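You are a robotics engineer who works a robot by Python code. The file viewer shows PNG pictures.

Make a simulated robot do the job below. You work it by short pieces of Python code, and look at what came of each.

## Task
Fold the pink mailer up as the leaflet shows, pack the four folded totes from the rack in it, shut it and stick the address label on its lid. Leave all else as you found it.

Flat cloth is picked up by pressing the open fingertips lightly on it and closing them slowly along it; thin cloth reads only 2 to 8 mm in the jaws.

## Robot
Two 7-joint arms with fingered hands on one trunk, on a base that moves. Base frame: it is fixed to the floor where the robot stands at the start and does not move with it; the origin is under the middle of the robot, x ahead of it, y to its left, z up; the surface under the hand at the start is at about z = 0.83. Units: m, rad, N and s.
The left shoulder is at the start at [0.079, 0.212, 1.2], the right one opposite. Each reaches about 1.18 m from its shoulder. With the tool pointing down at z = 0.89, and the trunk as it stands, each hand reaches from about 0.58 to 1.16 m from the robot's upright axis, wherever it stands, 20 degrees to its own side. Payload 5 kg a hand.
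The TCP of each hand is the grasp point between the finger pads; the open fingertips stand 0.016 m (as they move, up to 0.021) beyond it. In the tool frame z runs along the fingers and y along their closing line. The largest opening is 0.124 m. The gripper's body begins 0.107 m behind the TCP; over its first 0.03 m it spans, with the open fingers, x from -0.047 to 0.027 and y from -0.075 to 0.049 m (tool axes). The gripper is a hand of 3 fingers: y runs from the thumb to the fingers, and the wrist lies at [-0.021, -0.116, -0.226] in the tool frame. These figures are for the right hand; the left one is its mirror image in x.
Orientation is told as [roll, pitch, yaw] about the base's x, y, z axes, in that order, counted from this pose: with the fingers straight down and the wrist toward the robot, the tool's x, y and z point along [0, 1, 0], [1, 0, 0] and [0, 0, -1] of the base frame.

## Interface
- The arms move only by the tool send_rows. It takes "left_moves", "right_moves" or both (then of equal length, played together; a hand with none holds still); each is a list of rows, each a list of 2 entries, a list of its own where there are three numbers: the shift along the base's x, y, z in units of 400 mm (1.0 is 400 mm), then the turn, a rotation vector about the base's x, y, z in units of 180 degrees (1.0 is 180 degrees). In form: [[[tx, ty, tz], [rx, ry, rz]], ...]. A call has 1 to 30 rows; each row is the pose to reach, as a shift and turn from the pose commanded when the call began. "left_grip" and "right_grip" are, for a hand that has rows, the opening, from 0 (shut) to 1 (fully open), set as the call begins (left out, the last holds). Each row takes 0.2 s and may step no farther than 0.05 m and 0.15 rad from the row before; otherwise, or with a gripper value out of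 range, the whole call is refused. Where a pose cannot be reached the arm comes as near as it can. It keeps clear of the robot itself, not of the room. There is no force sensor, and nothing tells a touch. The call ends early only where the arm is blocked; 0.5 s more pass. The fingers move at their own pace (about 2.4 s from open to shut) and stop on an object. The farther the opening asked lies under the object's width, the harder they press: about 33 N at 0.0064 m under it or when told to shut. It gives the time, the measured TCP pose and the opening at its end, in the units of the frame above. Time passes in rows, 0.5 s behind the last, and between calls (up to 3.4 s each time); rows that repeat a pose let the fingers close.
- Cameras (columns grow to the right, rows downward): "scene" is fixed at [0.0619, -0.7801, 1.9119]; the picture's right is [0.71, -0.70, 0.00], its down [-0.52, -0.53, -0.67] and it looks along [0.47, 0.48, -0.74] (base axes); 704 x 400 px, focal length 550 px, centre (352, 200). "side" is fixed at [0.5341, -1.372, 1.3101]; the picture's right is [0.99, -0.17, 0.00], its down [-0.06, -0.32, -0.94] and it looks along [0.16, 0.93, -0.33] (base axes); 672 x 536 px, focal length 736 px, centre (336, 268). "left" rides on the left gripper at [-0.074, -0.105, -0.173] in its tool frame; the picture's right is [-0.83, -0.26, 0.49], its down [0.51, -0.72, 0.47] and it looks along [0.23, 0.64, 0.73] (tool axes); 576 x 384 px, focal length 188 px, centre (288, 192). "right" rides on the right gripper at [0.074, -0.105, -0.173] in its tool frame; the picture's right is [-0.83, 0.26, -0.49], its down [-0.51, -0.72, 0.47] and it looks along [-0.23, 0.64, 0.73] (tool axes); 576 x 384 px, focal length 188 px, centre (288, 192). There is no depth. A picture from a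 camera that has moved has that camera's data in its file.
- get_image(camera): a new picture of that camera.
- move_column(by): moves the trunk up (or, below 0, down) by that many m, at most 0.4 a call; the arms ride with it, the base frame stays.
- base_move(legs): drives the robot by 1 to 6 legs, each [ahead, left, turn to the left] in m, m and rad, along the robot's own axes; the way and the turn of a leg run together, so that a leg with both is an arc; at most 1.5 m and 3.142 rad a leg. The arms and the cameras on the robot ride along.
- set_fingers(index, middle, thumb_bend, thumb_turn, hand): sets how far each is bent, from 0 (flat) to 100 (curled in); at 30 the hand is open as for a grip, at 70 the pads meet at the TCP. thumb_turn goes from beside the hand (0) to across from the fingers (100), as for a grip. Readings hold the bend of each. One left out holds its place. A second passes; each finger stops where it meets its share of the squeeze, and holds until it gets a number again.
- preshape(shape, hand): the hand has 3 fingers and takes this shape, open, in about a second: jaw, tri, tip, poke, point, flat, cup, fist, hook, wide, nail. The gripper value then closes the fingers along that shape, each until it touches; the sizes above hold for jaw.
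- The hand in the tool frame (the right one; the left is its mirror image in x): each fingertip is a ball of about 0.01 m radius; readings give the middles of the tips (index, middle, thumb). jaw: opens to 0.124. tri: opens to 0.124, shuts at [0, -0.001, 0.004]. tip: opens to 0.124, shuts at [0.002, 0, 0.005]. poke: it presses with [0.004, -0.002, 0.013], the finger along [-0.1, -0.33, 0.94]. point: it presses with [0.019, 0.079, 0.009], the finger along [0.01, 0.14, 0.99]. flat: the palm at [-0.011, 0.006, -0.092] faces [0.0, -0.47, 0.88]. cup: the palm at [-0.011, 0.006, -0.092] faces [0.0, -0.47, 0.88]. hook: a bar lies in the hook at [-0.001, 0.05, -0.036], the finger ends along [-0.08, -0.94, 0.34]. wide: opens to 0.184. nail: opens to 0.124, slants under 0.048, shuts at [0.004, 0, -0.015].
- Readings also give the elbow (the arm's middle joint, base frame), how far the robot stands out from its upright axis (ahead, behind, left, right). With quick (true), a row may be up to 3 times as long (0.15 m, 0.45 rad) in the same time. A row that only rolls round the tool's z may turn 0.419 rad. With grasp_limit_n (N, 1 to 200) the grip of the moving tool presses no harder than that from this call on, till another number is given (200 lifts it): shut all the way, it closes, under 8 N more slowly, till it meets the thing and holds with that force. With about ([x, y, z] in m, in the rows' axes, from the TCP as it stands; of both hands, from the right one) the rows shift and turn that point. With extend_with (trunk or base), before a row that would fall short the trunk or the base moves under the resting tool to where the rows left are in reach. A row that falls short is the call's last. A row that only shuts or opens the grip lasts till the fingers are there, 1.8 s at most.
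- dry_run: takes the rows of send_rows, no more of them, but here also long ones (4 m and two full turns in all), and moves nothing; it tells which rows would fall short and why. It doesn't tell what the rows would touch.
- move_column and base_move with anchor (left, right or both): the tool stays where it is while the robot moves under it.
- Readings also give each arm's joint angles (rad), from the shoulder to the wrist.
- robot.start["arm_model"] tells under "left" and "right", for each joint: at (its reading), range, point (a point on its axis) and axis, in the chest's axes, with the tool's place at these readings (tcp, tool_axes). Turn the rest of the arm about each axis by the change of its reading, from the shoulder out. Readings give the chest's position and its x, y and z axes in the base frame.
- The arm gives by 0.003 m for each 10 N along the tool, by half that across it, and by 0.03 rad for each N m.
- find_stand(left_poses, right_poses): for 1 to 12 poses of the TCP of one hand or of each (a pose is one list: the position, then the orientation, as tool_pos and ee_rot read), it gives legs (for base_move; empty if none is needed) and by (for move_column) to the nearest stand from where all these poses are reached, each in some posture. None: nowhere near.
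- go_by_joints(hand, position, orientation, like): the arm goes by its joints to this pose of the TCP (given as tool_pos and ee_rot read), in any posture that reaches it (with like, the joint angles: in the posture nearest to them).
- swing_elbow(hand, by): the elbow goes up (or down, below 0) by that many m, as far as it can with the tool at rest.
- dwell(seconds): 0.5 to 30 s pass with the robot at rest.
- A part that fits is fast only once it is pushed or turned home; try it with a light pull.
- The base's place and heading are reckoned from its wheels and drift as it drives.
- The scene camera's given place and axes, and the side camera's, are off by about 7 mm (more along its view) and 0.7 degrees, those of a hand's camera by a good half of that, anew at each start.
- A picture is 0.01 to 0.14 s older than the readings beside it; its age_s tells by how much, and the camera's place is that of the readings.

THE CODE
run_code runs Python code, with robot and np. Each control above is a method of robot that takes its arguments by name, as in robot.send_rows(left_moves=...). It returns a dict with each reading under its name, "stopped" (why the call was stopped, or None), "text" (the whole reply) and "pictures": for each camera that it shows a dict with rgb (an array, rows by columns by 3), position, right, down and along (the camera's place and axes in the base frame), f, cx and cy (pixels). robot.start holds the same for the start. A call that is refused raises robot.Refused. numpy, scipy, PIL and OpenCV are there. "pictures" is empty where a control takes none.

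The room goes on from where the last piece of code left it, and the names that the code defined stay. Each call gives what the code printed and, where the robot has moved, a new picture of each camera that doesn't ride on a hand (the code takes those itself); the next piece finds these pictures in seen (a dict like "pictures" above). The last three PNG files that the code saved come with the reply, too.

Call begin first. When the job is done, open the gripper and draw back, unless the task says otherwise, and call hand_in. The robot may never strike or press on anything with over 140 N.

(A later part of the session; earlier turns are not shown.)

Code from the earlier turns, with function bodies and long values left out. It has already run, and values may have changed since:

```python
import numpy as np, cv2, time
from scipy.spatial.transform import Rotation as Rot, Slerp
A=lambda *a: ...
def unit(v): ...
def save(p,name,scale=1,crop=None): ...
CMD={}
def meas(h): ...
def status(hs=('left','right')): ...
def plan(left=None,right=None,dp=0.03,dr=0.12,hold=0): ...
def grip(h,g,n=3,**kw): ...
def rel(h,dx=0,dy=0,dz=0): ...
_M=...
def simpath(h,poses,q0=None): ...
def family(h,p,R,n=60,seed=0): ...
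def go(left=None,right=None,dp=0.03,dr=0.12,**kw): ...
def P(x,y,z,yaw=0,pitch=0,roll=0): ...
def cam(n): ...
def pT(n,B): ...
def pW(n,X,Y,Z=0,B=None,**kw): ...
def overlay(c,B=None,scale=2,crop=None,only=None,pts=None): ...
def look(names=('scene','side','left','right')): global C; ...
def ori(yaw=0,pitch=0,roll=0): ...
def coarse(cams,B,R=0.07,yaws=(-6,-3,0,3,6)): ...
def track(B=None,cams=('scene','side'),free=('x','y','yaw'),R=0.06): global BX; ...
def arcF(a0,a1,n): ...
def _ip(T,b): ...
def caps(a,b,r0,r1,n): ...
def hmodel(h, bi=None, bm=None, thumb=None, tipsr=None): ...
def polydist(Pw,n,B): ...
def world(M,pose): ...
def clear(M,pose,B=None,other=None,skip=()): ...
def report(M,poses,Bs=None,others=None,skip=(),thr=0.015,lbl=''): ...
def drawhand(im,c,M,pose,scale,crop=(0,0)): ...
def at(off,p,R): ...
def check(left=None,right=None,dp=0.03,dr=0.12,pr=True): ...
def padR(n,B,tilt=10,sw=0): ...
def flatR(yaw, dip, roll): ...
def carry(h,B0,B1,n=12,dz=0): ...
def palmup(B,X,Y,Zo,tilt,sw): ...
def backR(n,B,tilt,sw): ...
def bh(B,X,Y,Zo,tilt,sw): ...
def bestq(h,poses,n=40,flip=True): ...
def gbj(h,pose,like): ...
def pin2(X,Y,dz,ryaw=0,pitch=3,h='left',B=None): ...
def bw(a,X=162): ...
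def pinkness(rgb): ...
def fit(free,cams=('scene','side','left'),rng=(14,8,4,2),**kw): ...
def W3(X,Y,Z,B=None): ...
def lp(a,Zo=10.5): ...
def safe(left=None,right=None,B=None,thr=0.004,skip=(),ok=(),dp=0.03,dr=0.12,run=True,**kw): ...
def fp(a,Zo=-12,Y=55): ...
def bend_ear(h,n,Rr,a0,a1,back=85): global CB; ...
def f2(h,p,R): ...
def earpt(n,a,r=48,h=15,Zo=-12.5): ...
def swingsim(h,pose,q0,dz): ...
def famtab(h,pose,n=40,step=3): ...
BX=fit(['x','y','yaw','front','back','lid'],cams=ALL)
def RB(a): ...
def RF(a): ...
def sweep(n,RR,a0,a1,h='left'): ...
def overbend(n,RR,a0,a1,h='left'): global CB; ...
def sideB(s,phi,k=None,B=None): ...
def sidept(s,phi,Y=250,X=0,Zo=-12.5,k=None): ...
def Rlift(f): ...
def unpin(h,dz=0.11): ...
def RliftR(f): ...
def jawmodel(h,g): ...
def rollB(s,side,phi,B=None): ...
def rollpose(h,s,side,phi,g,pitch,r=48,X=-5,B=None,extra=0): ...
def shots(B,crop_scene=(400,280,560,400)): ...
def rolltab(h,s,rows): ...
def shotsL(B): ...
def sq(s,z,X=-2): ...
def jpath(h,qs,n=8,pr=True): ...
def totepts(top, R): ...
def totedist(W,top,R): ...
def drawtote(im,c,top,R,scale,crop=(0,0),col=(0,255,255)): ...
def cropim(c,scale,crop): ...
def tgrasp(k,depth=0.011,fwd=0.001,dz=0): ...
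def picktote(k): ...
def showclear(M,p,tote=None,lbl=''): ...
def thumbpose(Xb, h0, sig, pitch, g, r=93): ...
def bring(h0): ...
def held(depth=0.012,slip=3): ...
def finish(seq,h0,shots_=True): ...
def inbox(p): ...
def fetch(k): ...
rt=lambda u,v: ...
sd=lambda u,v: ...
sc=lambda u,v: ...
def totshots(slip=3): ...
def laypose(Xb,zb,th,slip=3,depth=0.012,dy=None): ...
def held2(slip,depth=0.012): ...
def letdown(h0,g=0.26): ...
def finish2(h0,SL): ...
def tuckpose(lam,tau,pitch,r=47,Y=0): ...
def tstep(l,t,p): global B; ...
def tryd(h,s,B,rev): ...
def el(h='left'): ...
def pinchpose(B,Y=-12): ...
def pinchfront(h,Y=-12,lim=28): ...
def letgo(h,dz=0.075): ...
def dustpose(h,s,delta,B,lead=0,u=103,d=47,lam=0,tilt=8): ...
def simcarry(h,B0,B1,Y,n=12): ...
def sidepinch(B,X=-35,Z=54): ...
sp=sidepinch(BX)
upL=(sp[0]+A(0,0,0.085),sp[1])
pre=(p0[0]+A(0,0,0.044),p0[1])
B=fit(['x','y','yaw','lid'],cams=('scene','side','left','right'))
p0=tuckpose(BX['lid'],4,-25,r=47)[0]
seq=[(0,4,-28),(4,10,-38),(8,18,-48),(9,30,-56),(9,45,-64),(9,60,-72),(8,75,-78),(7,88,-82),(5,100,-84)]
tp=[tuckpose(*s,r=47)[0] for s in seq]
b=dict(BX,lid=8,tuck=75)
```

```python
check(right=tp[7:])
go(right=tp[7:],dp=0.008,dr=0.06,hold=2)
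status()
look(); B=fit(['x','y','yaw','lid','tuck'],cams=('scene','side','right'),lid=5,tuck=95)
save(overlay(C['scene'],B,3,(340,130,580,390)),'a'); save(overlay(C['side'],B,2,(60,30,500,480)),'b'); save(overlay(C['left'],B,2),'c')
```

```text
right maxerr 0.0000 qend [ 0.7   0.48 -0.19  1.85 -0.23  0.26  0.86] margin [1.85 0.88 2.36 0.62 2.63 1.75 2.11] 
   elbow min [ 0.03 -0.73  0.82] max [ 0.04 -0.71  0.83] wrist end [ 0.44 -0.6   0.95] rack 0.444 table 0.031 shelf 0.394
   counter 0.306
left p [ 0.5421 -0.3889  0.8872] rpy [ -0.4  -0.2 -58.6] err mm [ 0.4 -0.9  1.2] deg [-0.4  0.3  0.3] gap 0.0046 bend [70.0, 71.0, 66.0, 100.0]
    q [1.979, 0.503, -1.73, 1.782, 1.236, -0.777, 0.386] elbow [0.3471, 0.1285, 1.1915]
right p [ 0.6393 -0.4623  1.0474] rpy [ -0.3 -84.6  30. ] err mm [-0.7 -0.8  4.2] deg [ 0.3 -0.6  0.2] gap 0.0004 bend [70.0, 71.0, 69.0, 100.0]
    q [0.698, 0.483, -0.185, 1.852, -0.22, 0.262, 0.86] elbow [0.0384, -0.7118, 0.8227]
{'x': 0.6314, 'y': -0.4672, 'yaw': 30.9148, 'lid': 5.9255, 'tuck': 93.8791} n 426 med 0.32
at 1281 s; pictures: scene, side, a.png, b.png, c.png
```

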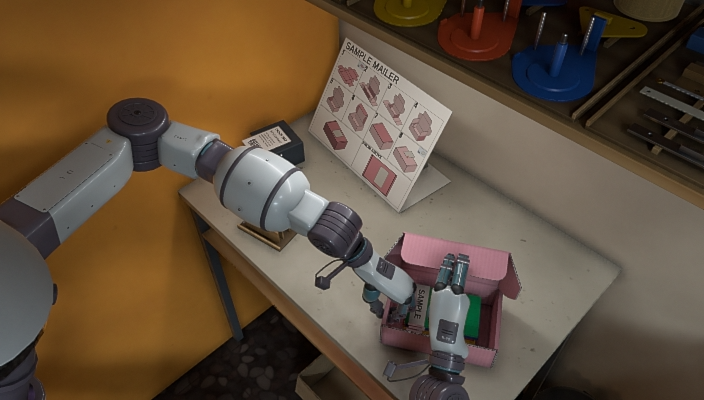

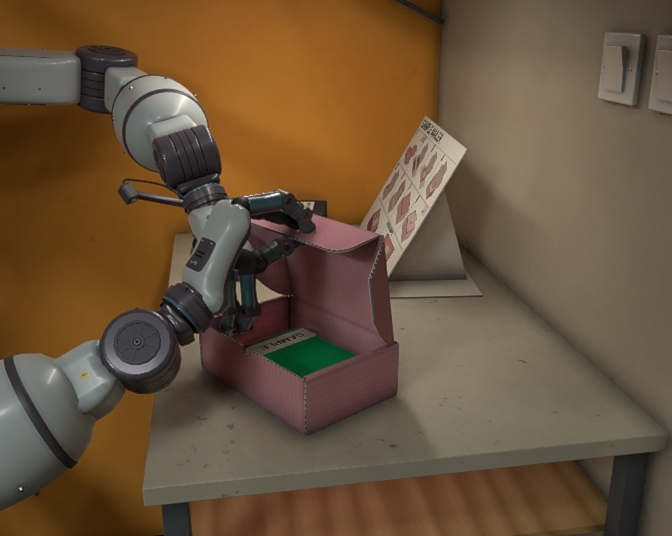

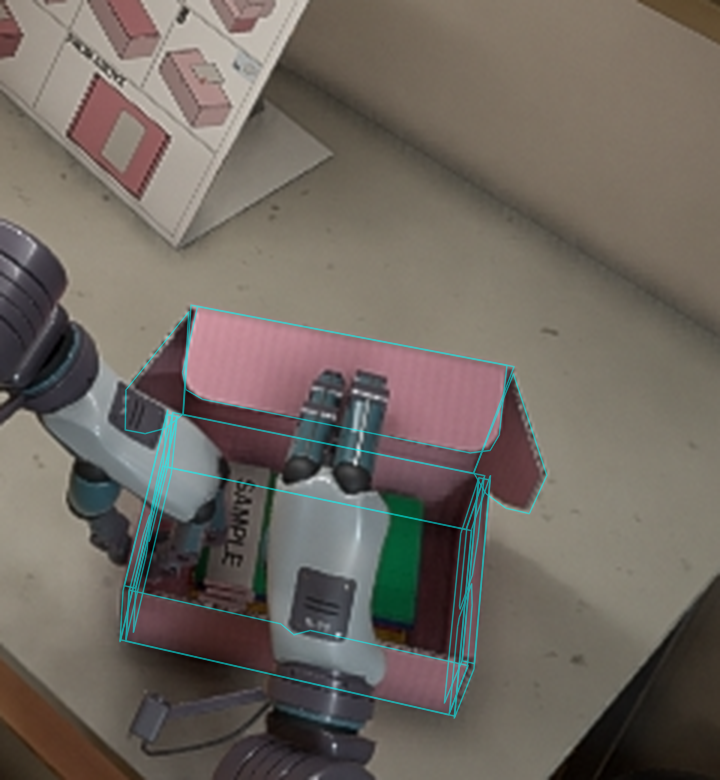

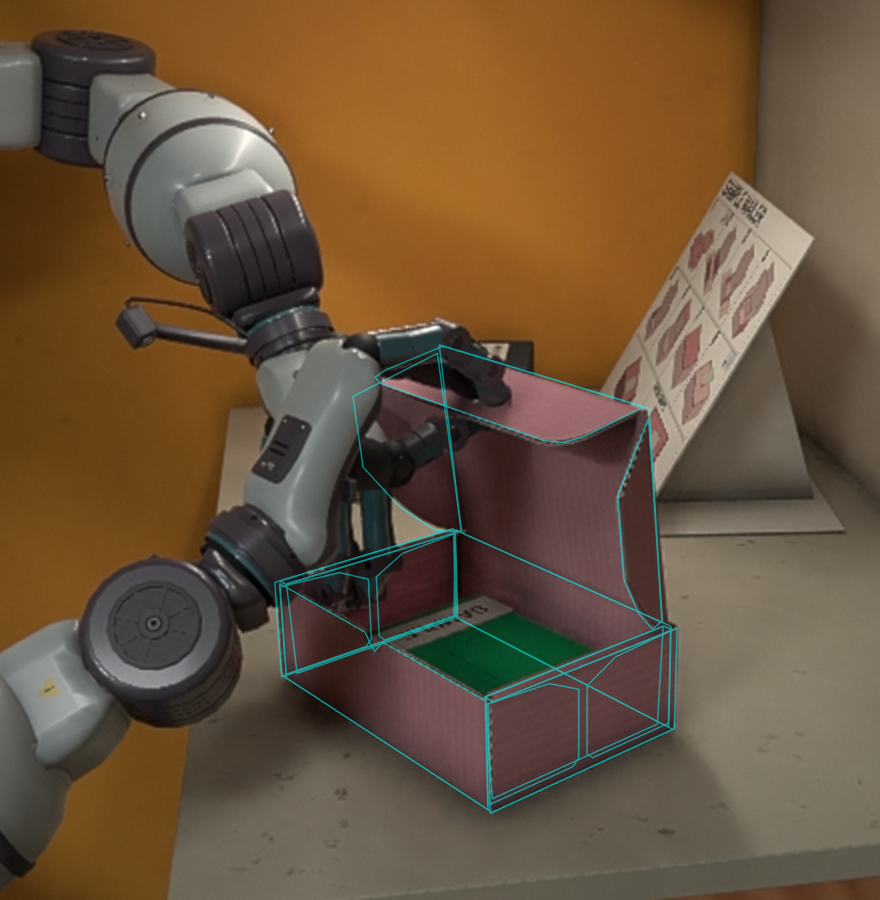

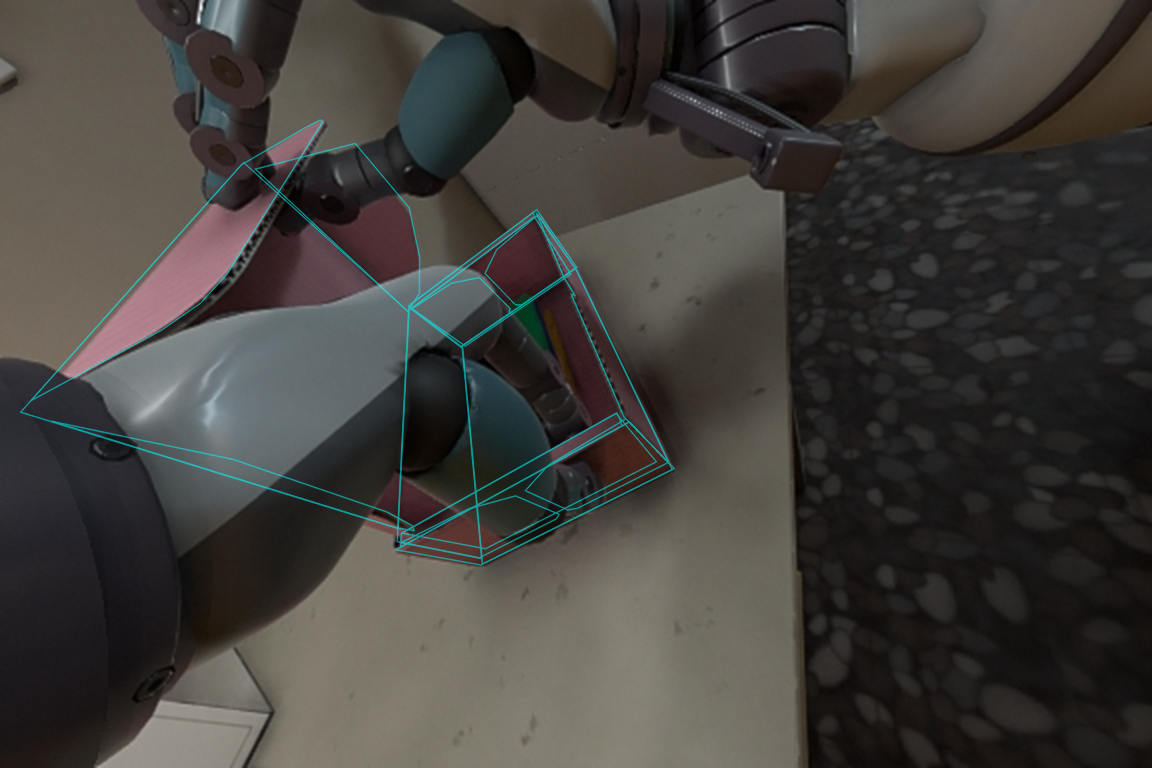

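```python
BX.update(x=B['x'],y=B['y'],yaw=B['yaw'])
bk=[tuckpose(*s,r=47)[0] for s in [(5,88,-82),(3,75,-76),(1,62,-68)]]
go(right=bk,dp=0.008,dr=0.06,hold=1)
grip('right',0.3)
BX.update(lid=-1,tuck=60)
out=tuckpose(0,61,-62,r=110)[0]
safe(right=[out,P(0.50,-0.62,1.12,32,-45,0),P(0.48,-0.70,1.10,32,-20,0)],dp=0.02)
grip('left',0.33,grasp_limit_n=200)
go(left=rel('left',0,0,0.08),dp=0.02)
status()
look(); B=fit(['x','y','yaw','lid','tuck'],cams=('scene','side','right')); BX.update(B)
save(overlay(C['scene'],B,3,(340,130,580,390)),'a'); save(overlay(C['side'],B,2,(60,30,500,480)),'b'); save(overlay(C['right'],B,2),'c')
```

```text
right tuck 11(itip@0)
left p [ 0.5417 -0.3875  0.9669] rpy [ -0.1   0.  -58.7] err mm [0.  0.5 0.9] deg [-0.1  0.1  0.1] gap 0.0412 bend [57.0, 57.0, 57.0, 100.0]
    q [2.075, 0.518, -1.681, 1.813, 1.351, -0.853, 0.365] elbow [0.3499, 0.1367, 1.2385]
right p [ 0.4813 -0.7015  1.0995] rpy [  0.  -19.7  32.3] err mm [ 1.3 -1.5 -0.5] deg [-0.2  0.3  0.3] gap 0.0358 bend [58.0, 58.0, 59.0, 100.0]
    q [0.513, 2.049, -0.284, 2.063, -0.391, 0.251, 2.189] elbow [-0.0612, -0.9187, 1.4441]
{'x': 0.632, 'y': -0.4663, 'yaw': 31.9486, 'lid': -0.1346, 'tuck': 63.7298} n 639 med 0.34
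at 1292 s; pictures: scene, side, a.png, b.png, c.png
```

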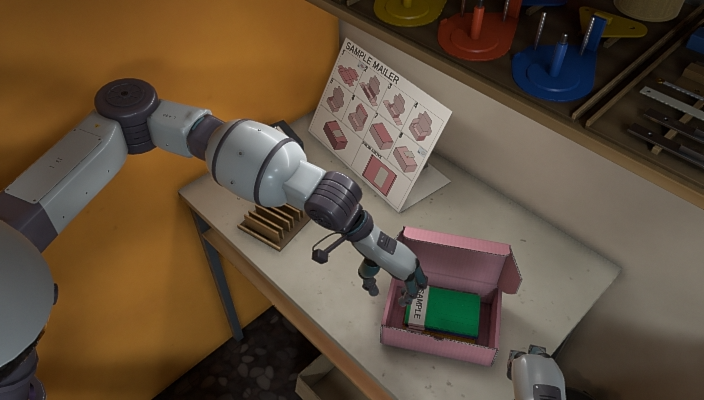

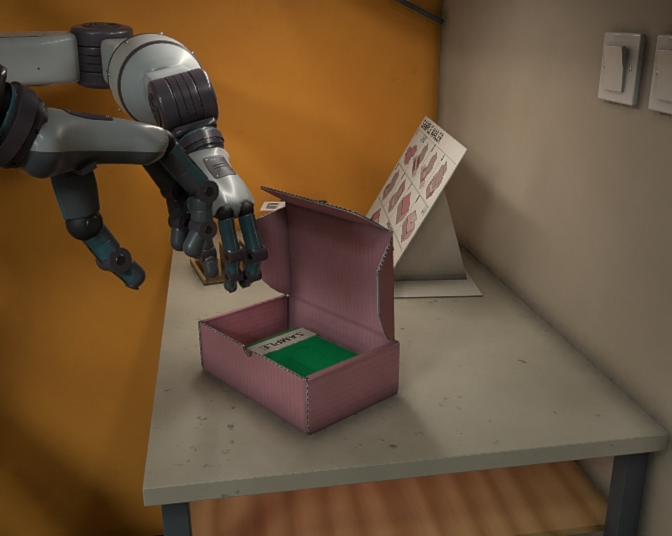

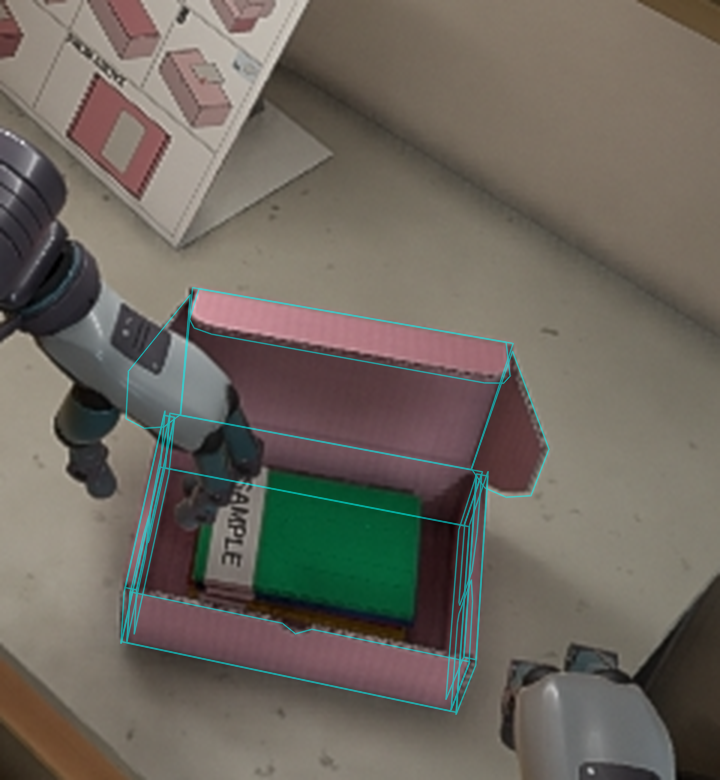

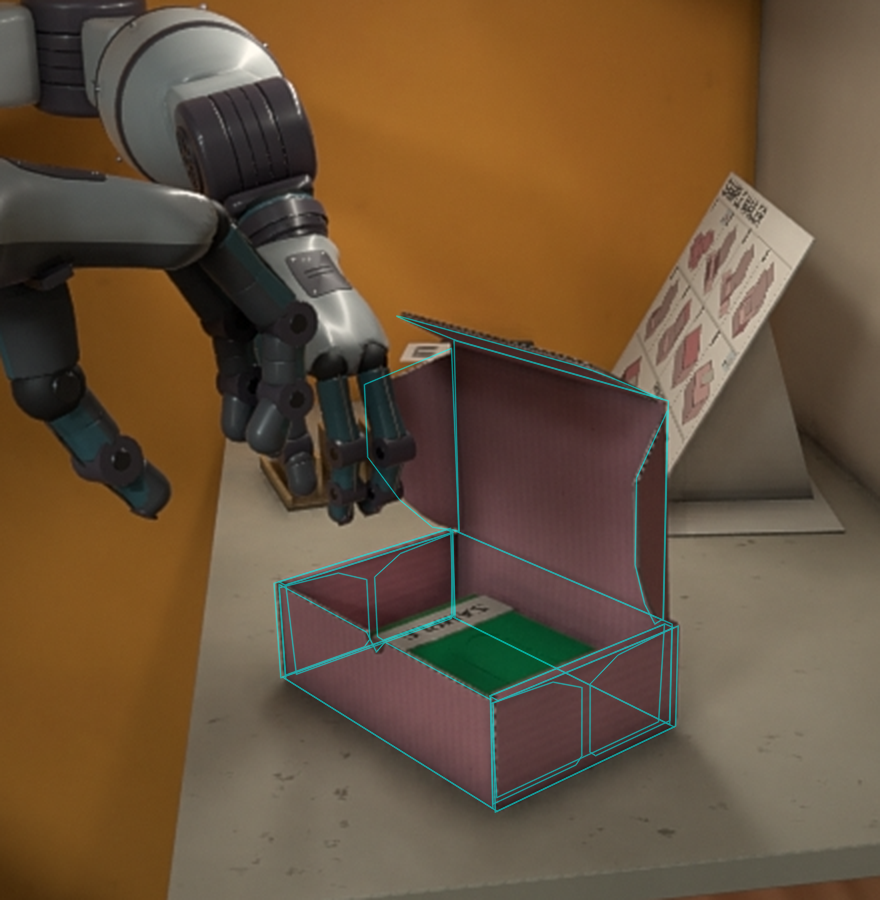

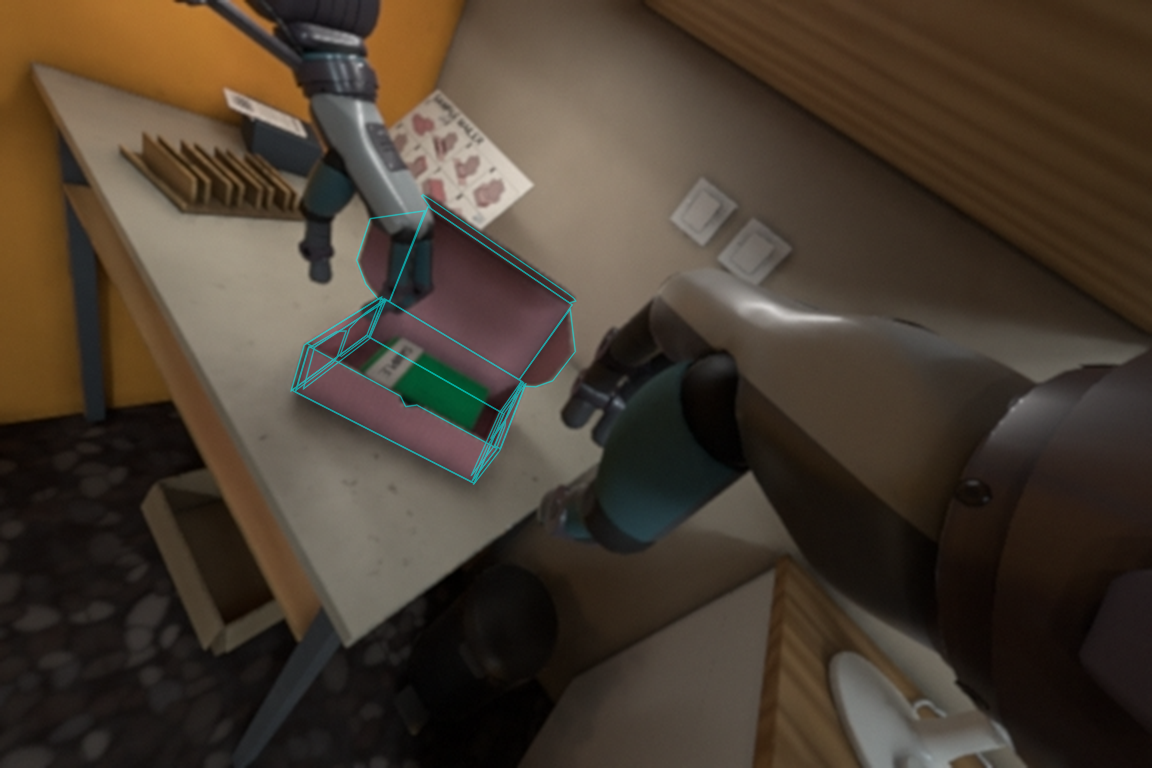

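```python
print(np.round(robot.start['arm_model']['right']['range'],2).tolist())
for q,e in family('right',*CMD['right'],n=24): print(q.round(2),e.round(2))
M,ty=jawmodel('right',0)
print(type(M),[np.shape(m) for m in M])
Pm,rm,lm=M
for l in dict.fromkeys(lm):
    i=[k for k in range(len(lm)) if lm[k]==l]; print(l,len(i),Pm[i[0]].round(3),Pm[i[-1]].round(3),rm[i[0]].round(3))
```

```text
[[-1.15, 2.97], [-0.4, 2.57], [-2.57, 2.57], [0.03, 2.51], [-2.86, 2.86], [-2.01, 2.01], [-3.0, 3.0]]
[ 1.05  0.39  0.54  2.07  1.02 -1.97 -0.41] [ 0.17 -0.69  0.88]
[ 1.05  0.39  0.54  2.07  1.02 -1.97 -0.41] [ 0.17 -0.69  0.88]
[ 1.04  0.41  0.53  2.07  1.04 -1.95 -0.4 ] [ 0.17 -0.7   0.88]
[ 1.    0.47  0.5   2.07  1.09 -1.89 -0.36] [ 0.15 -0.72  0.88]
[ 1.    0.47  0.5   2.07  1.09 -1.88 -0.36] [ 0.15 -0.72  0.88]
[ 0.91  0.62  0.43  2.07  1.2  -1.72 -0.28] [ 0.1  -0.78  0.9 ]
[ 0.91  0.63  0.43  2.07  1.21 -1.71 -0.28] [ 0.1  -0.78  0.9 ]
[ 0.84  0.74  0.39  2.07  1.28 -1.59 -0.24] [ 0.07 -0.82  0.92]
[ 0.7   1.    0.31  2.07  1.43 -1.29 -0.17] [-0.  -0.9  1. ]
[ 0.66  1.07  0.29  2.07  1.46 -1.22 -0.16] [-0.02 -0.92  1.02]
[ 0.38  1.36  0.35  2.07  1.63 -0.89 -0.15] [-0.06 -0.96  1.14]
[ 1.92  1.63 -1.35  2.07  1.78 -0.66 -0.19] [-0.08 -0.97  1.24]
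[ 1.81  1.63 -1.24  2.07  1.79 -0.65 -0.2 ] [-0.08 -0.97  1.24]
[ 1.61  1.64 -1.05  2.07  1.8  -0.64 -0.2 ] [-0.08 -0.97  1.25]
[ 1.26  1.66 -0.73  2.07  1.83 -0.6  -0.22] [-0.08 -0.97  1.26]
[ 1.23  1.66 -0.7   2.07  1.84 -0.6  -0.22] [-0.08 -0.97  1.27]
[ 1.23  1.66 -0.7   2.07  1.84 -0.6  -0.22] [-0.08 -0.97  1.27]
[ 1.15  1.67 -0.63  2.07  1.85 -0.58 -0.23] [-0.08 -0.97  1.27]
[ 1.09  1.68 -0.58  2.07  1.86 -0.57 -0.23] [-0.08 -0.97  1.28]
[ 1.09  1.68 -0.58  2.07  1.86 -0.57 -0.23] [-0.08 -0.97  1.28]
[ 1.09  1.68 -0.58  2.07  1.86 -0.57 -0.23] [-0.08 -0.97  1.28]
[ 0.95  1.71 -0.46  2.07  1.9  -0.54 -0.25] [-0.08 -0.97  1.29]
[ 0.94  1.71 -0.46  2.07  1.9  -0.53 -0.26] [-0.08 -0.97  1.29]
[ 0.88  1.73 -0.41  2.07  1.93 -0.51 -0.27] [-0.08 -0.97  1.3 ]
<class 'tuple'> [(59, 4), (59,)]
Traceback (most recent call last):
  File "code201", line 5, in <module>
    Pm,rm,lm=M
    ^^^^^^^^
ValueError: not enough values to unpack (expected 3, got 2)
at 1292 s; pictures: none, as the robot has not moved
```

```python
Pm,lm=M
for l in dict.fromkeys(lm):
    i=[k for k in range(len(lm)) if lm[k]==l]; print(l,len(i),Pm[i[0]].round(3),Pm[i[-1]].round(3))
for tgt in ([P(0.48,-0.70,1.10,32,10,0)],[P(0.48,-0.70,1.10,10,5,0)],[P(0.48,-0.70,1.10,50,5,0)],[P(0.48,-0.70,1.10,32,0,20)],[P(0.48,-0.70,1.10,32,0,-20)]):
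    Q,E,W,err=simpath('right',plan(None,tgt,0.03,0.1)['right']); print(Q[-1].round(2),E[-1].round(2),err.max().round(4))
```

```text
i1 5 [ 0.012  0.03  -0.094  0.012] [ 0.01   0.038 -0.042  0.013]
i2 4 [ 0.01   0.038 -0.042  0.012] [ 0.008  0.025 -0.011  0.012]
i3 1 [ 0.008  0.018 -0.003  0.01 ] [ 0.008  0.018 -0.003  0.01 ]
itip 1 [0.008 0.01  0.005 0.01 ] [0.008 0.01  0.005 0.01 ]
m1 5 [-0.015  0.046 -0.103  0.012] [-0.015  0.047 -0.04   0.013]
m2 4 [-0.015  0.047 -0.04   0.012] [-0.015  0.026 -0.008  0.012]
m3 1 [-0.015  0.018 -0.002  0.01 ] [-0.015  0.018 -0.002  0.01 ]
mtip 1 [-0.015  0.01   0.005  0.01 ] [-0.015  0.01   0.005  0.01 ]
t1 5 [ 0.    -0.04  -0.118  0.023] [ 0.    -0.037 -0.058  0.016]
t2 4 [ 0.    -0.037 -0.058  0.013] [ 0.    -0.017 -0.022  0.013]
t3 1 [ 0.    -0.014 -0.01   0.011] [ 0.    -0.014 -0.01   0.011]
ttip 1 [ 0.    -0.011  0.003  0.011] [ 0.    -0.011  0.003  0.011]
palm 19 [-0.019  0.034 -0.11   0.018] [ 0.012 -0.015 -0.115  0.018]
wrist 3 [-0.014 -0.078 -0.183  0.043] [-0.021 -0.116 -0.226  0.055]
cam 4 [ 0.074 -0.107 -0.177  0.019] [ 0.01  -0.09  -0.195  0.008]
[ 0.19  2.51 -0.13  1.91 -0.32  0.52  2.4 ] [ 0.06 -0.78  1.59] 0.0
[ 0.25  2.54 -0.2   2.02 -0.58  0.3   2.97] [ 0.04 -0.77  1.6 ] 0.0071
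[ 0.19  2.29 -0.01  1.86 -0.42  0.69  2.16] [ 0.04 -0.85  1.52] 0.0
[ 0.18  2.19 -0.04  1.79 -0.23  0.74  2.37] [ 0.03 -0.88  1.48] 0.0
[ 0.3   2.54 -0.21  2.14 -1.08  0.1   2.97] [ 0.02 -0.77  1.61] 0.0086
at 1292 s; pictures: none, as the robot has not moved
```

```python
for pit in (-40,-50,-60):
    tgt=[P(0.50,-0.70,1.12,32,pit,0)]
    Q,E,W,err=simpath('right',plan(None,tgt,0.03,0.1)['right']); print(pit,Q[-1].round(2),E[-1].round(2),err.max().round(4))
    fam=family('right',*tgt[0],n=24)
    for q,e in fam[::4]: print('     ',q.round(2),e.round(2))
```

```text
-40 [ 1.19  1.74 -0.83  2.07 -0.28  0.19  1.87] [-0.11 -0.97  1.29] 0.0001
      [ 1.02  0.26  0.7   2.07  1.13 -1.76 -0.53] [ 0.17 -0.64  0.85]
      [ 0.8   0.55  0.54  2.07  1.33 -1.41 -0.41] [ 0.07 -0.76  0.86]
      [ 0.58  0.85  0.44  2.07  1.5  -1.04 -0.34] [-0.03 -0.86  0.93]
      [ 2.    1.69 -1.55  2.07  2.3  -0.26 -0.76] [-0.11 -0.97  1.23]
      [ 1.54  1.71 -1.13  2.07  2.53 -0.22 -0.96] [-0.11 -0.97  1.26]
      [ 0.68  1.92 -0.48  2.07  0.83  0.26  0.85] [-0.09 -0.95  1.38]
-50 [ 1.93  1.71 -1.59  2.07  0.31  0.21  1.19] [-0.12 -0.97  1.23] 0.0001
      [ 0.92  0.26  0.72  2.07  1.27 -1.56 -0.58] [ 0.13 -0.64  0.83]
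      [ 0.67  0.57  0.56  2.07  1.47 -1.15 -0.5 ] [ 0.01 -0.77  0.85]
      [ 0.52  0.77  0.49  2.07  1.59 -0.9  -0.49] [-0.05 -0.84  0.9 ]
      [-0.09  1.29  0.62  2.07  2.26 -0.3  -0.87] [-0.12 -0.96  1.12]
      [ 2.6   1.75 -2.17  2.07  2.83 -0.21 -1.38] [-0.13 -0.97  1.19]
      [ 1.    1.79 -0.78  2.07  0.96  0.33  0.62] [-0.1  -0.96  1.31]
-60 [ 2.33  1.73 -2.04  2.06  0.79  0.34  0.64] [-0.12 -0.97  1.2 ] 0.0001
      [ 0.82  0.25  0.72  2.06  1.43 -1.35 -0.67] [ 0.09 -0.64  0.81]
      [ 0.58  0.54  0.57  2.06  1.62 -0.97 -0.65] [-0.02 -0.75  0.84]
      [ 1.19 -0.06  1.03  2.06  1.14 -1.85 -0.82] [ 0.24 -0.49  0.88]
      [ 2.84  1.81 -2.46  2.06  0.35  0.27  1.03] [-0.13 -0.96  1.15]
      [ 1.64  1.71 -1.43  2.06  1.01  0.43  0.47] [-0.11 -0.97  1.25]
at 1292 s; pictures: none, as the robot has not moved
```

```python
for pit in (-38,-43,-48):
    a=[P(0.50,-0.70,1.12,32,pit,0),P(0.50,-0.70,1.12,0,pit,0),P(0.50,-0.70,1.11,0,-10,0),P(0.50,-0.70,1.11,30,-10,0)]
    for k in (2,3,4):
        Q,E,W,err=simpath('right',plan(None,a[:k],0.03,0.08)['right']); print(pit,k,Q[-1].round(2),E[-1].round(2),err.max().round(4))
```

```text
-38 2 [ 0.54  2.02 -0.33  2.34 -0.08 -0.64  2.06] [-0.06 -0.93  1.43] 0.0001
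-38 3 [ 0.3   2.54 -0.23  2.16  0.64 -0.17  1.87] [ 0.02 -0.77  1.61] 0.0001
-38 4 [ 0.28  2.43 -0.25  1.99  0.41  0.31  1.64] [ 0.02 -0.81  1.57] 0.0001
-43 2 [ 1.15  1.72 -0.81  2.36  0.05 -0.67  1.64] [-0.1  -0.97  1.28] 0.0002
-43 3 [ 1.18  1.4  -0.43  2.16  1.1  -1.23  0.7 ] [-0.   -0.96  1.18] 0.0002
-43 4 [ 1.14  1.43 -0.4   1.99  1.6  -1.04 -0.03] [-0.01 -0.96  1.19] 0.0002
-48 2 [ 2.62  1.72 -2.22  2.37  0.02 -0.68  1.47] [-0.11 -0.97  1.19] 0.0002
-48 3 [ 2.64  1.49 -1.99  2.16  1.15 -1.05  0.79] [-0.02 -0.97  1.26] 0.0002
-48 4 [ 2.63  1.5  -1.99  1.99  1.7  -0.87 -0.05] [-0.03 -0.97  1.25] 0.0002
at 1292 s; pictures: none, as the robot has not moved
```

```python
a=[P(0.50,-0.70,1.12,32,-45,0),P(0.51,-0.70,1.12,2,-45,0)]
safe(right=a,dp=0.03,dr=0.08)
status()
```

```text
right all clear
left p [ 0.5428 -0.3881  0.9671] rpy [ -0.2   0.  -58.7] err mm [ 1.1 -0.1  1.1] deg [-0.1  0.2  0.1] gap 0.0412 bend [57.0, 57.0, 57.0, 100.0]
    q [2.082, 0.518, -1.677, 1.815, 1.354, -0.857, 0.365] elbow [0.3496, 0.1378, 1.237]
right p [ 0.5118 -0.7006  1.1207] rpy [ -0.2 -44.6   2.3] err mm [ 1.8 -0.6  0.7] deg [-0.1  0.4  0.2] gap 0.0358 bend [58.0, 58.0, 59.0, 100.0]
    q [1.698, 1.676, -1.309, 2.328, 0.077, -0.614, 1.531] elbow [-0.102, -0.9727, 1.2437]
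at 1295 s; pictures: scene, side
```

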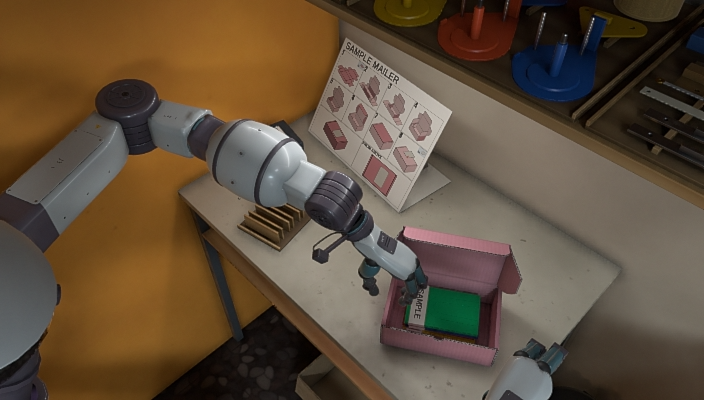

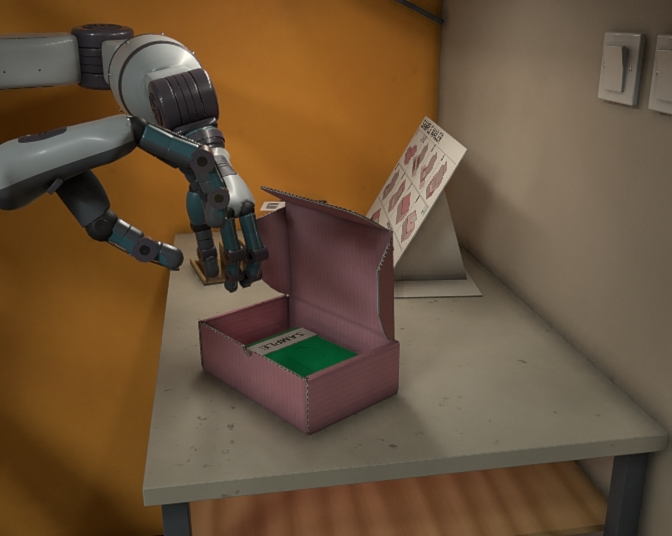

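```python
safe(right=[P(0.52,-0.70,1.11,2,-12,0),P(0.53,-0.71,1.10,30,-10,0)],dp=0.03,dr=0.08)
status()
def flappose(h,s,delta,lam,R,B=None,u=104,d=47,tip='itip',off=12.5):
    B=B or BX; sg=1 if s=='L' else -1; b=dict(B,lid=lam,**{'dust'+s:delta})
    Pm,lm=jawmodel(h,0)[0]; c=Pm[list(lm).index(tip),:3]
    return at(c,pW('dust'+s,150+u,sg*(107+d),-off,b),R),b
stages=[(55,0),(75,0),(91,0),(91,25),(91,48)]
def scan(h,s,yaws,pitches,rolls):
    Mh=jawmodel(h,0)[0]; Pm,lm=Mh; keep=np.array([l not in('itip',) for l in lm]); M2=(Pm[keep],np.array(lm)[keep]); res=[]
    for yw in yaws:
        for pi in pitches:
            for ro in rolls:
                R=ori(yw,pi,ro); worst=(9,'')
                for de,la in stages:
                    pz,b=flappose(h,s,de,la,R); c=clear(M2,pz,b,skip=())
                    for k,v in c.items():
                        dd=v[0]+(0.003 if str(v[1]) in('i3','mtip','m3','ttip','t3') else 0)
                        if dd<worst[0]: worst=(dd,k+':'+str(v[1]))
                n=unit(pW('dust'+s,250,0,1,dict(BX,**{'dust'+s:90},lid=0))-pW('dust'+s,250,0,0,dict(BX,**{'dust'+s:90},lid=0)))
                W=pz[0]+R@A(-0.021 if h=='right' else 0.021,-0.116,-0.226)
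                res.append((round(worst[0]*1000,1),worst[1],yw,pi,ro,(R.T@n).round(2),W.round(2)))
    return sorted(res,key=lambda t:-t[0])
import time; t0=time.time()
rl=scan('left','L',(-40,-20,0,15),(-40,-25,-10,5),(-40,-25,-10,10,25,40))
for r in rl[:25]: print(r)
print(time.time()-t0)
```

```text
right all clear
left p [ 0.5428 -0.3883  0.967 ] rpy [ -0.2   0.  -58.7] err mm [ 1.1 -0.3  1. ] deg [-0.1  0.2  0.1] gap 0.0412 bend [57.0, 57.0, 57.0, 100.0]
    q [2.082, 0.518, -1.677, 1.815, 1.354, -0.857, 0.365] elbow [0.3496, 0.1378, 1.237]
right p [ 0.5327 -0.71    1.0996] rpy [ 0.5 -9.7 30. ] err mm [ 2.7  0.  -0.4] deg [0.2 0.5 0.1] gap 0.0358 bend [58.0, 58.0, 59.0, 100.0]
    q [1.719, 1.44, -1.037, 1.902, 1.665, -0.958, -0.087] elbow [0.0058, -0.9622, 1.2115]
(np.float64(6.3), 'dustL:i3', 0, -40, -40, array([-0.43,  0.41,  0.81]), array([ 0.34, -0.21,  0.98]))
(np.float64(5.9), 'dustL:i3', 15, -40, -25, array([-0.79,  0.22,  0.57]), array([ 0.29, -0.32,  1.01]))
(np.float64(5.5), 'dustL:ttip', 15, -40, -40, array([-0.61,  0.22,  0.76]), array([ 0.31, -0.27,  0.98]))
(np.float64(5.2), 'dustL:i3', 0, -40, -25, array([-0.63,  0.41,  0.67]), array([ 0.32, -0.26,  1.01]))
(np.float64(5.0), 'dustL:i3', 0, -25, -40, array([-0.51,  0.48,  0.72]), array([ 0.36, -0.21,  1.03]))
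(np.float64(4.9), 'dustL:ttip', 15, -25, -25, array([-0.81,  0.26,  0.52]), array([ 0.32, -0.31,  1.06]))
(np.float64(4.3), 'dustL:ttip', 15, -25, -40, array([-0.65,  0.26,  0.71]), array([ 0.32, -0.26,  1.03]))
(np.float64(3.7), 'dustL:ttip', 15, -10, -40, array([-0.7 ,  0.29,  0.65]), array([ 0.35, -0.26,  1.07]))
(np.float64(3.6), 'dustL:ttip', 15, 5, -40, array([-0.75,  0.29,  0.6 ]), array([ 0.39, -0.25,  1.11]))
(np.float64(1.2), 'dustL:i2', -20, -40, -40, array([-0.15,  0.6 ,  0.78]), array([ 0.41, -0.15,  0.98]))
(np.float64(0.8), 'dustL:i2', 15, -10, -25, array([-0.85,  0.29,  0.45]), array([ 0.36, -0.3 ,  1.11]))
(np.float64(0.3), 'dustL:i2', 15, -40, -10, array([-0.91,  0.22,  0.35]), array([ 0.29, -0.38,  1.03]))
(np.float64(0.2), 'dustL:i2', -20, -40, -25, array([-0.34,  0.6 ,  0.72]), array([ 0.37, -0.19,  1.01]))
(np.float64(-0.2), 'dustL:i2', 0, -10, -40, array([-0.59,  0.52,  0.62]), array([ 0.39, -0.21,  1.07]))
(np.float64(-0.3), 'dustL:i2', 15, 5, -25, array([-0.88,  0.29,  0.38]), array([ 0.4 , -0.29,  1.15]))
(np.float64(-0.4), 'dustL:i2', 0, -40, -10, array([-0.78,  0.41,  0.48]), array([ 0.3 , -0.31,  1.03]))
(np.float64(-0.4), 'dustL:i2', 0, -25, -25, array([-0.67,  0.48,  0.56]), array([ 0.34, -0.26,  1.06]))
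(np.float64(-1.4), 'dustL:i2', 15, -25, -10, array([-0.92,  0.26,  0.29]), array([ 0.32, -0.37,  1.09]))
(np.float64(-1.5), 'dustL:i2', -20, -40, -10, array([-0.52,  0.6 ,  0.61]), array([ 0.34, -0.24,  1.03]))
(np.float64(-1.9), 'dustL:i2', 0, 5, -40, array([-0.68,  0.53,  0.51]), array([ 0.43, -0.21,  1.11]))
(np.float64(-2.6), 'dustL:i2', -20, -25, -40, array([-0.26,  0.71,  0.65]), array([ 0.43, -0.16,  1.03]))
(np.float64(-2.7), 'dustL:i2', -40, -40, -10, array([-0.2 ,  0.73,  0.66]), array([ 0.4 , -0.18,  1.03]))
(np.float64(-2.9), 'dustL:i2', 0, -10, -25, array([-0.73,  0.52,  0.44]), array([ 0.38, -0.26,  1.11]))
(np.float64(-2.9), 'dustL:i2', 15, -10, -10, array([-0.93,  0.29,  0.22]), array([ 0.37, -0.36,  1.14]))
(np.float64(-3.4), 'dustL:i2', 0, -25, -10, array([-0.8 ,  0.48,  0.37]), array([ 0.33, -0.31,  1.09]))
3.6156609058380127
at 1299 s; pictures: scene, side
```

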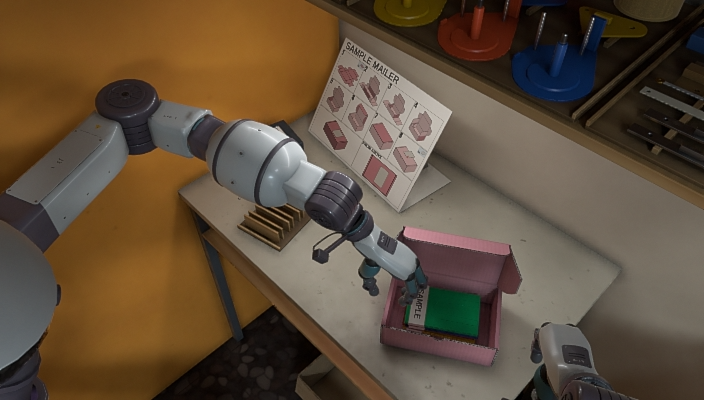

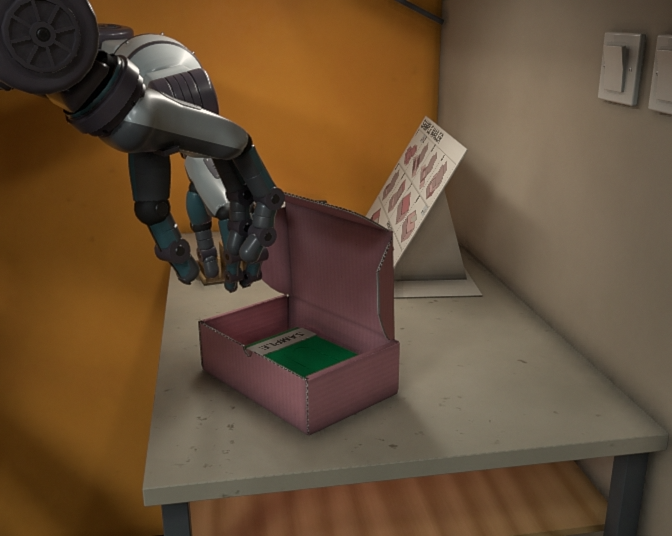

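```python
def armtest(h,poses,start=None):
    pl=[start or CMD[h]]+poses; dense=[]
    from scipy.spatial.transform import Slerp
    for a,b in zip(pl[:-1],pl[1:]):
        ang=np.linalg.norm(Rot.from_matrix(b[1]@a[1].T).as_rotvec()); n=max(1,int(np.ceil(max(np.linalg.norm(b[0]-a[0])/0.03,ang/0.12))))
        sl=Slerp([0,1],Rot.from_matrix([a[1],b[1]]))
        for t in np.linspace(0,1,n+1)[1:]: dense.append((a[0]*(1-t)+b[0]*t,sl(t).as_matrix()))
    Q,E,W,err=simpath(h,dense); rg=_M[h][5]
    return 'err %.3f margin %.2f elbow ymax %.3f ymin %.2f z %.2f..%.2f wrist %s'%(err.max(),np.minimum(Q-rg[:,0],rg[:,1]-Q).min(),E[:,1].max(),E[:,1].min(),E[:,2].min(),E[:,2].max(),W[-1].round(2))
for (x,y,yw) in ((0.632,-0.466,32),(0.66,-0.51,32),(0.64,-0.50,15),(0.62,-0.51,5)):
    B1=dict(BX,x=x,y=y,yaw=yw); print('--',x,y,yw)
    for (ry,pi,ro) in ((-17,-40,-25),(-17,-25,-25),(-17,5,-40),(0,-10,-25),(0,-25,-15)):
        R=ori(yw+ry,pi,ro)
        print((ry,pi,ro),armtest('left',[flappose('left','L',de,la,R,B1)[0] for de,la in stages]))
```

```text
-- 0.632 -0.466 32
(-17, -40, -25) err 0.000 margin 0.34 elbow ymax 0.205 ymin 0.12 z 1.00..1.23 wrist [ 0.29 -0.32  1.01]
(-17, -25, -25) err 0.000 margin 0.35 elbow ymax 0.200 ymin 0.13 z 1.06..1.23 wrist [ 0.32 -0.31  1.06]
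(-17, 5, -40) err 0.000 margin 0.41 elbow ymax 0.229 ymin 0.15 z 1.10..1.23 wrist [ 0.39 -0.25  1.11]
(0, -10, -25) err 0.000 margin 0.25 elbow ymax 0.175 ymin 0.08 z 1.12..1.23 wrist [ 0.34 -0.36  1.11]
(0, -25, -15) err 0.000 margin 0.03 elbow ymax 0.163 ymin 0.02 z 1.14..1.24 wrist [ 0.32 -0.42  1.08]
-- 0.66 -0.51 32
(-17, -40, -25) err 0.000 margin 0.43 elbow ymax 0.181 ymin 0.08 z 1.00..1.23 wrist [ 0.32 -0.36  1.01]
(-17, -25, -25) err 0.000 margin 0.47 elbow ymax 0.174 ymin 0.09 z 1.06..1.23 wrist [ 0.35 -0.36  1.06]
(-17, 5, -40) err 0.000 margin 0.52 elbow ymax 0.188 ymin 0.14 z 1.10..1.23 wrist [ 0.42 -0.29  1.11]
(0, -10, -25) err 0.000 margin 0.28 elbow ymax 0.156 ymin 0.04 z 1.12..1.23 wrist [ 0.37 -0.4   1.11]
(0, -25, -15) err 0.000 margin 0.05 elbow ymax 0.149 ymin -0.02 z 1.11..1.24 wrist [ 0.35 -0.46  1.08]
-- 0.64 -0.5 15
(-17, -40, -25) err 0.000 margin 0.44 elbow ymax 0.206 ymin 0.15 z 0.97..1.23 wrist [ 0.36 -0.26  1.01]
(-17, -25, -25) err 0.000 margin 0.45 elbow ymax 0.198 ymin 0.15 z 1.05..1.23 wrist [ 0.39 -0.26  1.06]
(-17, 5, -40) err 0.000 margin 0.60 elbow ymax 0.202 ymin 0.14 z 1.13..1.23 wrist [ 0.47 -0.22  1.11]
(0, -10, -25) err 0.000 margin 0.49 elbow ymax 0.170 ymin 0.13 z 1.12..1.23 wrist [ 0.39 -0.31  1.11]
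(0, -25, -15) err 0.000 margin 0.36 elbow ymax 0.162 ymin 0.08 z 1.11..1.23 wrist [ 0.36 -0.36  1.08]
-- 0.62 -0.51 5
(-17, -40, -25) err 0.000 margin 0.47 elbow ymax 0.206 ymin 0.15 z 0.96..1.23 wrist [ 0.39 -0.23  1.01]
(-17, -25, -25) err 0.000 margin 0.48 elbow ymax 0.200 ymin 0.15 z 1.05..1.23 wrist [ 0.41 -0.23  1.06]
(-17, 5, -40) err 0.000 margin 0.68 elbow ymax 0.192 ymin 0.14 z 1.15..1.23 wrist [ 0.5  -0.2   1.11]
(0, -10, -25) err 0.000 margin 0.50 elbow ymax 0.170 ymin 0.14 z 1.12..1.23 wrist [ 0.41 -0.28  1.11]
(0, -25, -15) err 0.000 margin 0.46 elbow ymax 0.164 ymin 0.12 z 1.10..1.23 wrist [ 0.37 -0.32  1.08]
at 1299 s; pictures: none, as the robot has not moved
```

```python
def showstage(h,s,R,st,**kw):
    Mh=jawmodel(h,0)[0]; Pm,lm=Mh; keep=np.array([l not in('itip','i3') for l in lm]); M2=(Pm[keep],np.array(lm)[keep])
    for de,la in st:
        pz,b=flappose(h,s,de,la,R,**kw); print('  ',de,la,inbox(pz[0]).round(),{k:(round(v[0]*1000),str(v[1])) for k,v in clear(M2,pz,b).items() if v[0]<0.02})
for ry,pi,ro in ((0,-15,22),(5,-20,25),(0,-25,22)):
    RL_=ori(BX['yaw']+ry,pi,-ro); RR_=ori(BX['yaw']-ry,pi,ro)
    print(ry,pi,ro); showstage('left','L',RL_,stages)
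    print(armtest('left',[flappose('left','L',de,la,RL_)[0] for de,la in stages]))
    print(armtest('right',[flappose('right','R',de,la,RR_)[0] for de,la in stages]))
```

```text
0 -15 22
   55 0 [ 35. 154. 176.] {'dustL': (-5, 'ttip')}
   75 0 [ 24. 141. 176.] {'dustL': (3, 'ttip')}
   91 0 [ 19. 128. 176.] {'tuck': (20, 'i1'), 'dustL': (4, 'i2')}
   91 25 [-20. 128. 146.] {'lid': (16, 'i1'), 'dustL': (4, 'i2')}
   91 48 [-42. 128. 106.] {'lid': (13, 'i2'), 'sideL': (17, 'ttip'), 'stripL': (16, 'ttip'), 'dustL': (4, 'i2')}
err 0.000 margin 0.17 elbow ymax 0.171 ymin 0.06 z 1.11..1.23 wrist [ 0.33 -0.38  1.1 ]
err 0.000 margin 0.65 elbow ymax -0.840 ymin -0.96 z 1.10..1.21 wrist [ 0.58 -0.77  1.1 ]
5 -20 25
   55 0 [ 35. 153. 175.] {'dustL': (-6, 'ttip')}
   75 0 [ 24. 140. 175.] {'dustL': (1, 'ttip')}
   91 0 [ 19. 128. 175.] {'dustL': (6, 'i2')}
   91 25 [-21. 128. 145.] {'dustL': (6, 'i2')}
   91 48 [-43. 128. 105.] {'lid': (17, 'i2'), 'earFL': (19, 'ttip'), 'sideL': (14, 'ttip'), 'stripL': (14, 'ttip'), 'innerL': (18, 'ttip'), 'dustL': (6, 'i2')}
err 0.000 margin 0.06 elbow ymax 0.173 ymin 0.05 z 1.08..1.23 wrist [ 0.32 -0.39  1.08]
err 0.000 margin 0.65 elbow ymax -0.854 ymin -0.96 z 1.09..1.21 wrist [ 0.56 -0.78  1.08]
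0 -25 22
   55 0 [ 36. 154. 174.] {'dustL': (-4, 'ttip')}
   75 0 [ 25. 141. 174.] {'dustL': (3, 'ttip')}
   91 0 [ 20. 128. 174.] {'dustL': (4, 'i2')}
   91 25 [-20. 128. 145.] {'tuck': (20, 'i1'), 'dustL': (4, 'i2')}
   91 48 [-42. 128. 105.] {'lid': (14, 'i1'), 'earFL': (19, 'ttip'), 'sideL': (14, 'ttip'), 'stripL': (13, 'ttip'), 'innerL': (18, 'ttip'), 'dustL': (4, 'i2')}
err 0.000 margin 0.08 elbow ymax 0.173 ymin 0.05 z 1.08..1.23 wrist [ 0.31 -0.39  1.07]
err 0.000 margin 0.65 elbow ymax -0.852 ymin -0.96 z 1.08..1.21 wrist [ 0.56 -0.79  1.07]
at 1299 s; pictures: none, as the robot has not moved
```

```python
BX.update(tuck=62,dustL=60,dustR=60)
RL_=ori(BX['yaw']-6,-10,-22); RR_=ori(BX['yaw']+10,-18,26)
showstage('left','L',RL_,stages,d=46); showstage('right','R',RR_,stages,d=46)
preL=flappose('left','L',60,0,RL_,d=46,off=30)[0]; preR=flappose('right','R',60,0,RR_,d=46,off=30)[0]
Rb,tb=pT('base',BX); Wb=lambda X,Y,Z:Rb@A(X,Y,Z)/1000+tb
print(inbox(preL[0]).round(),inbox(preR[0]).round())
wl=[(Wb(-45,150,150),ori(-35,0,0)),(Wb(-35,172,172),RL_),preL]
wr=[(Wb(-60,-200,210),RR_),(Wb(20,-190,185),RR_),preR]
print(armtest('left',wl)); print(armtest('right',wr))
safe(left=wl,run=False); safe(right=wr,run=False)
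```

```text
55 0 [ 37. 154. 177.] {'dustL': (-3, 'ttip')}
   75 0 [ 26. 142. 177.] {'dustL': (5, 'ttip')}
   91 0 [ 21. 129. 177.] {'tuck': (17, 'i1'), 'dustL': (3, 'i2')}
   91 25 [-18. 129. 148.] {'lid': (12, 'i1'), 'tuck': (19, 'i1'), 'dustL': (3, 'i2')}
   91 48 [-41. 129. 108.] {'lid': (10, 'i2'), 'sideL': (20, 'ttip'), 'stripL': (19, 'ttip'), 'dustL': (3, 'i2')}
   55 0 [  38. -155.  175.] {'dustR': (-1, 'ttip')}
   75 0 [  28. -142.  175.] {'dustR': (6, 'ttip')}
   91 0 [  22. -130.  175.] {'dustR': (3, 'i2')}
   91 25 [ -17. -130.  146.] {'lid': (16, 'i1'), 'dustR': (3, 'i2')}
   91 48 [ -40. -130.  106.] {'lid': (13, 'i2'), 'sideR': (17, 'ttip'), 'stripR': (16, 'ttip'), 'dustR': (3, 'i2')}
[ 43. 167. 177.] [  44. -167.  175.]
err 0.000 margin 0.30 elbow ymax 0.164 ymin 0.13 z 1.19..1.25 wrist [ 0.4  -0.27  1.19]
err 0.000 margin 0.66 elbow ymax -0.799 ymin -0.96 z 1.12..1.20 wrist [ 0.71 -0.79  1.15]
left dustL -5(m2@12)
  too close: dustL
Traceback (most recent call last):
  File "code209", line 10, in <module>
    safe(left=wl,run=False); safe(right=wr,run=False)
    ~~~~^^^^^^^^^^^^^^^^^^^
  File "code66", line 12, in safe
    if bad: raise RuntimeError('clearance')
            ^^^^^^^^^^^^^^^^^^^^^^^^^^^^^^^
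RuntimeError: clearance
at 1299 s; pictures: none, as the robot has not moved
```

```python
safe(left=[(Wb(-70,122,150),CMD['left'][1])],dp=0.02)
grip('left',0,grasp_limit_n=200); grip('right',0,grasp_limit_n=200)
wl=[(Wb(-72,140,160),ori(-20,0,0)),(Wb(-55,168,175),RL_),(Wb(0,176,177),RL_),preL]
print(armtest('left',wl))
safe(left=wl,dp=0.025,dr=0.1,hold=1)
safe(right=wr,dp=0.025,dr=0.1,hold=1)
status()
look(); B=fit(['x','y','yaw','lid','tuck','dustL','dustR'],cams=('scene','side','left','right'))
save(overlay(C['scene'],B,3,(340,130,580,390)),'a'); save(overlay(C['left'],B,2),'b'); save(overlay(C['right'],B,2),'c')
```

```text
left all clear
err 0.000 margin 0.28 elbow ymax 0.163 ymin 0.11 z 1.21..1.26 wrist [ 0.4  -0.27  1.19]
left dustL 10(itip@26)
right all clear
left p [ 0.5805 -0.3016  1.0083] rpy [-21.9  -9.8  25.7] err mm [ 0.5  0.8 -0.5] deg [ 0.   0.2 -0.2] gap 0.0002 bend [71.0, 72.0, 72.0, 100.0]
    q [2.012, 0.585, -1.62, 2.075, 0.611, -1.525, 2.087] elbow [0.3319, 0.1623, 1.2139]
right p [ 0.7593 -0.5868  1.0076] rpy [ 26.1 -17.8  42.3] err mm [ 1.7 -1.9  0.8] deg [-0.   0.2  0.4] gap 0.0 bend [72.0, 73.0, 73.0, 100.0]
    q [1.758, 0.756, -1.103, 0.922, 2.203, -1.171, -0.726] elbow [0.2723, -0.7971, 1.1371]
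{'x': 0.6314, 'y': -0.4656, 'yaw': 31.751, 'lid': -0.147, 'tuck': 60.2136, 'dustL': 63.1719, 'dustR': 65.5438} n 772 med 0.35
at 1315 s; pictures: scene, side, a.png, b.png, c.png
```

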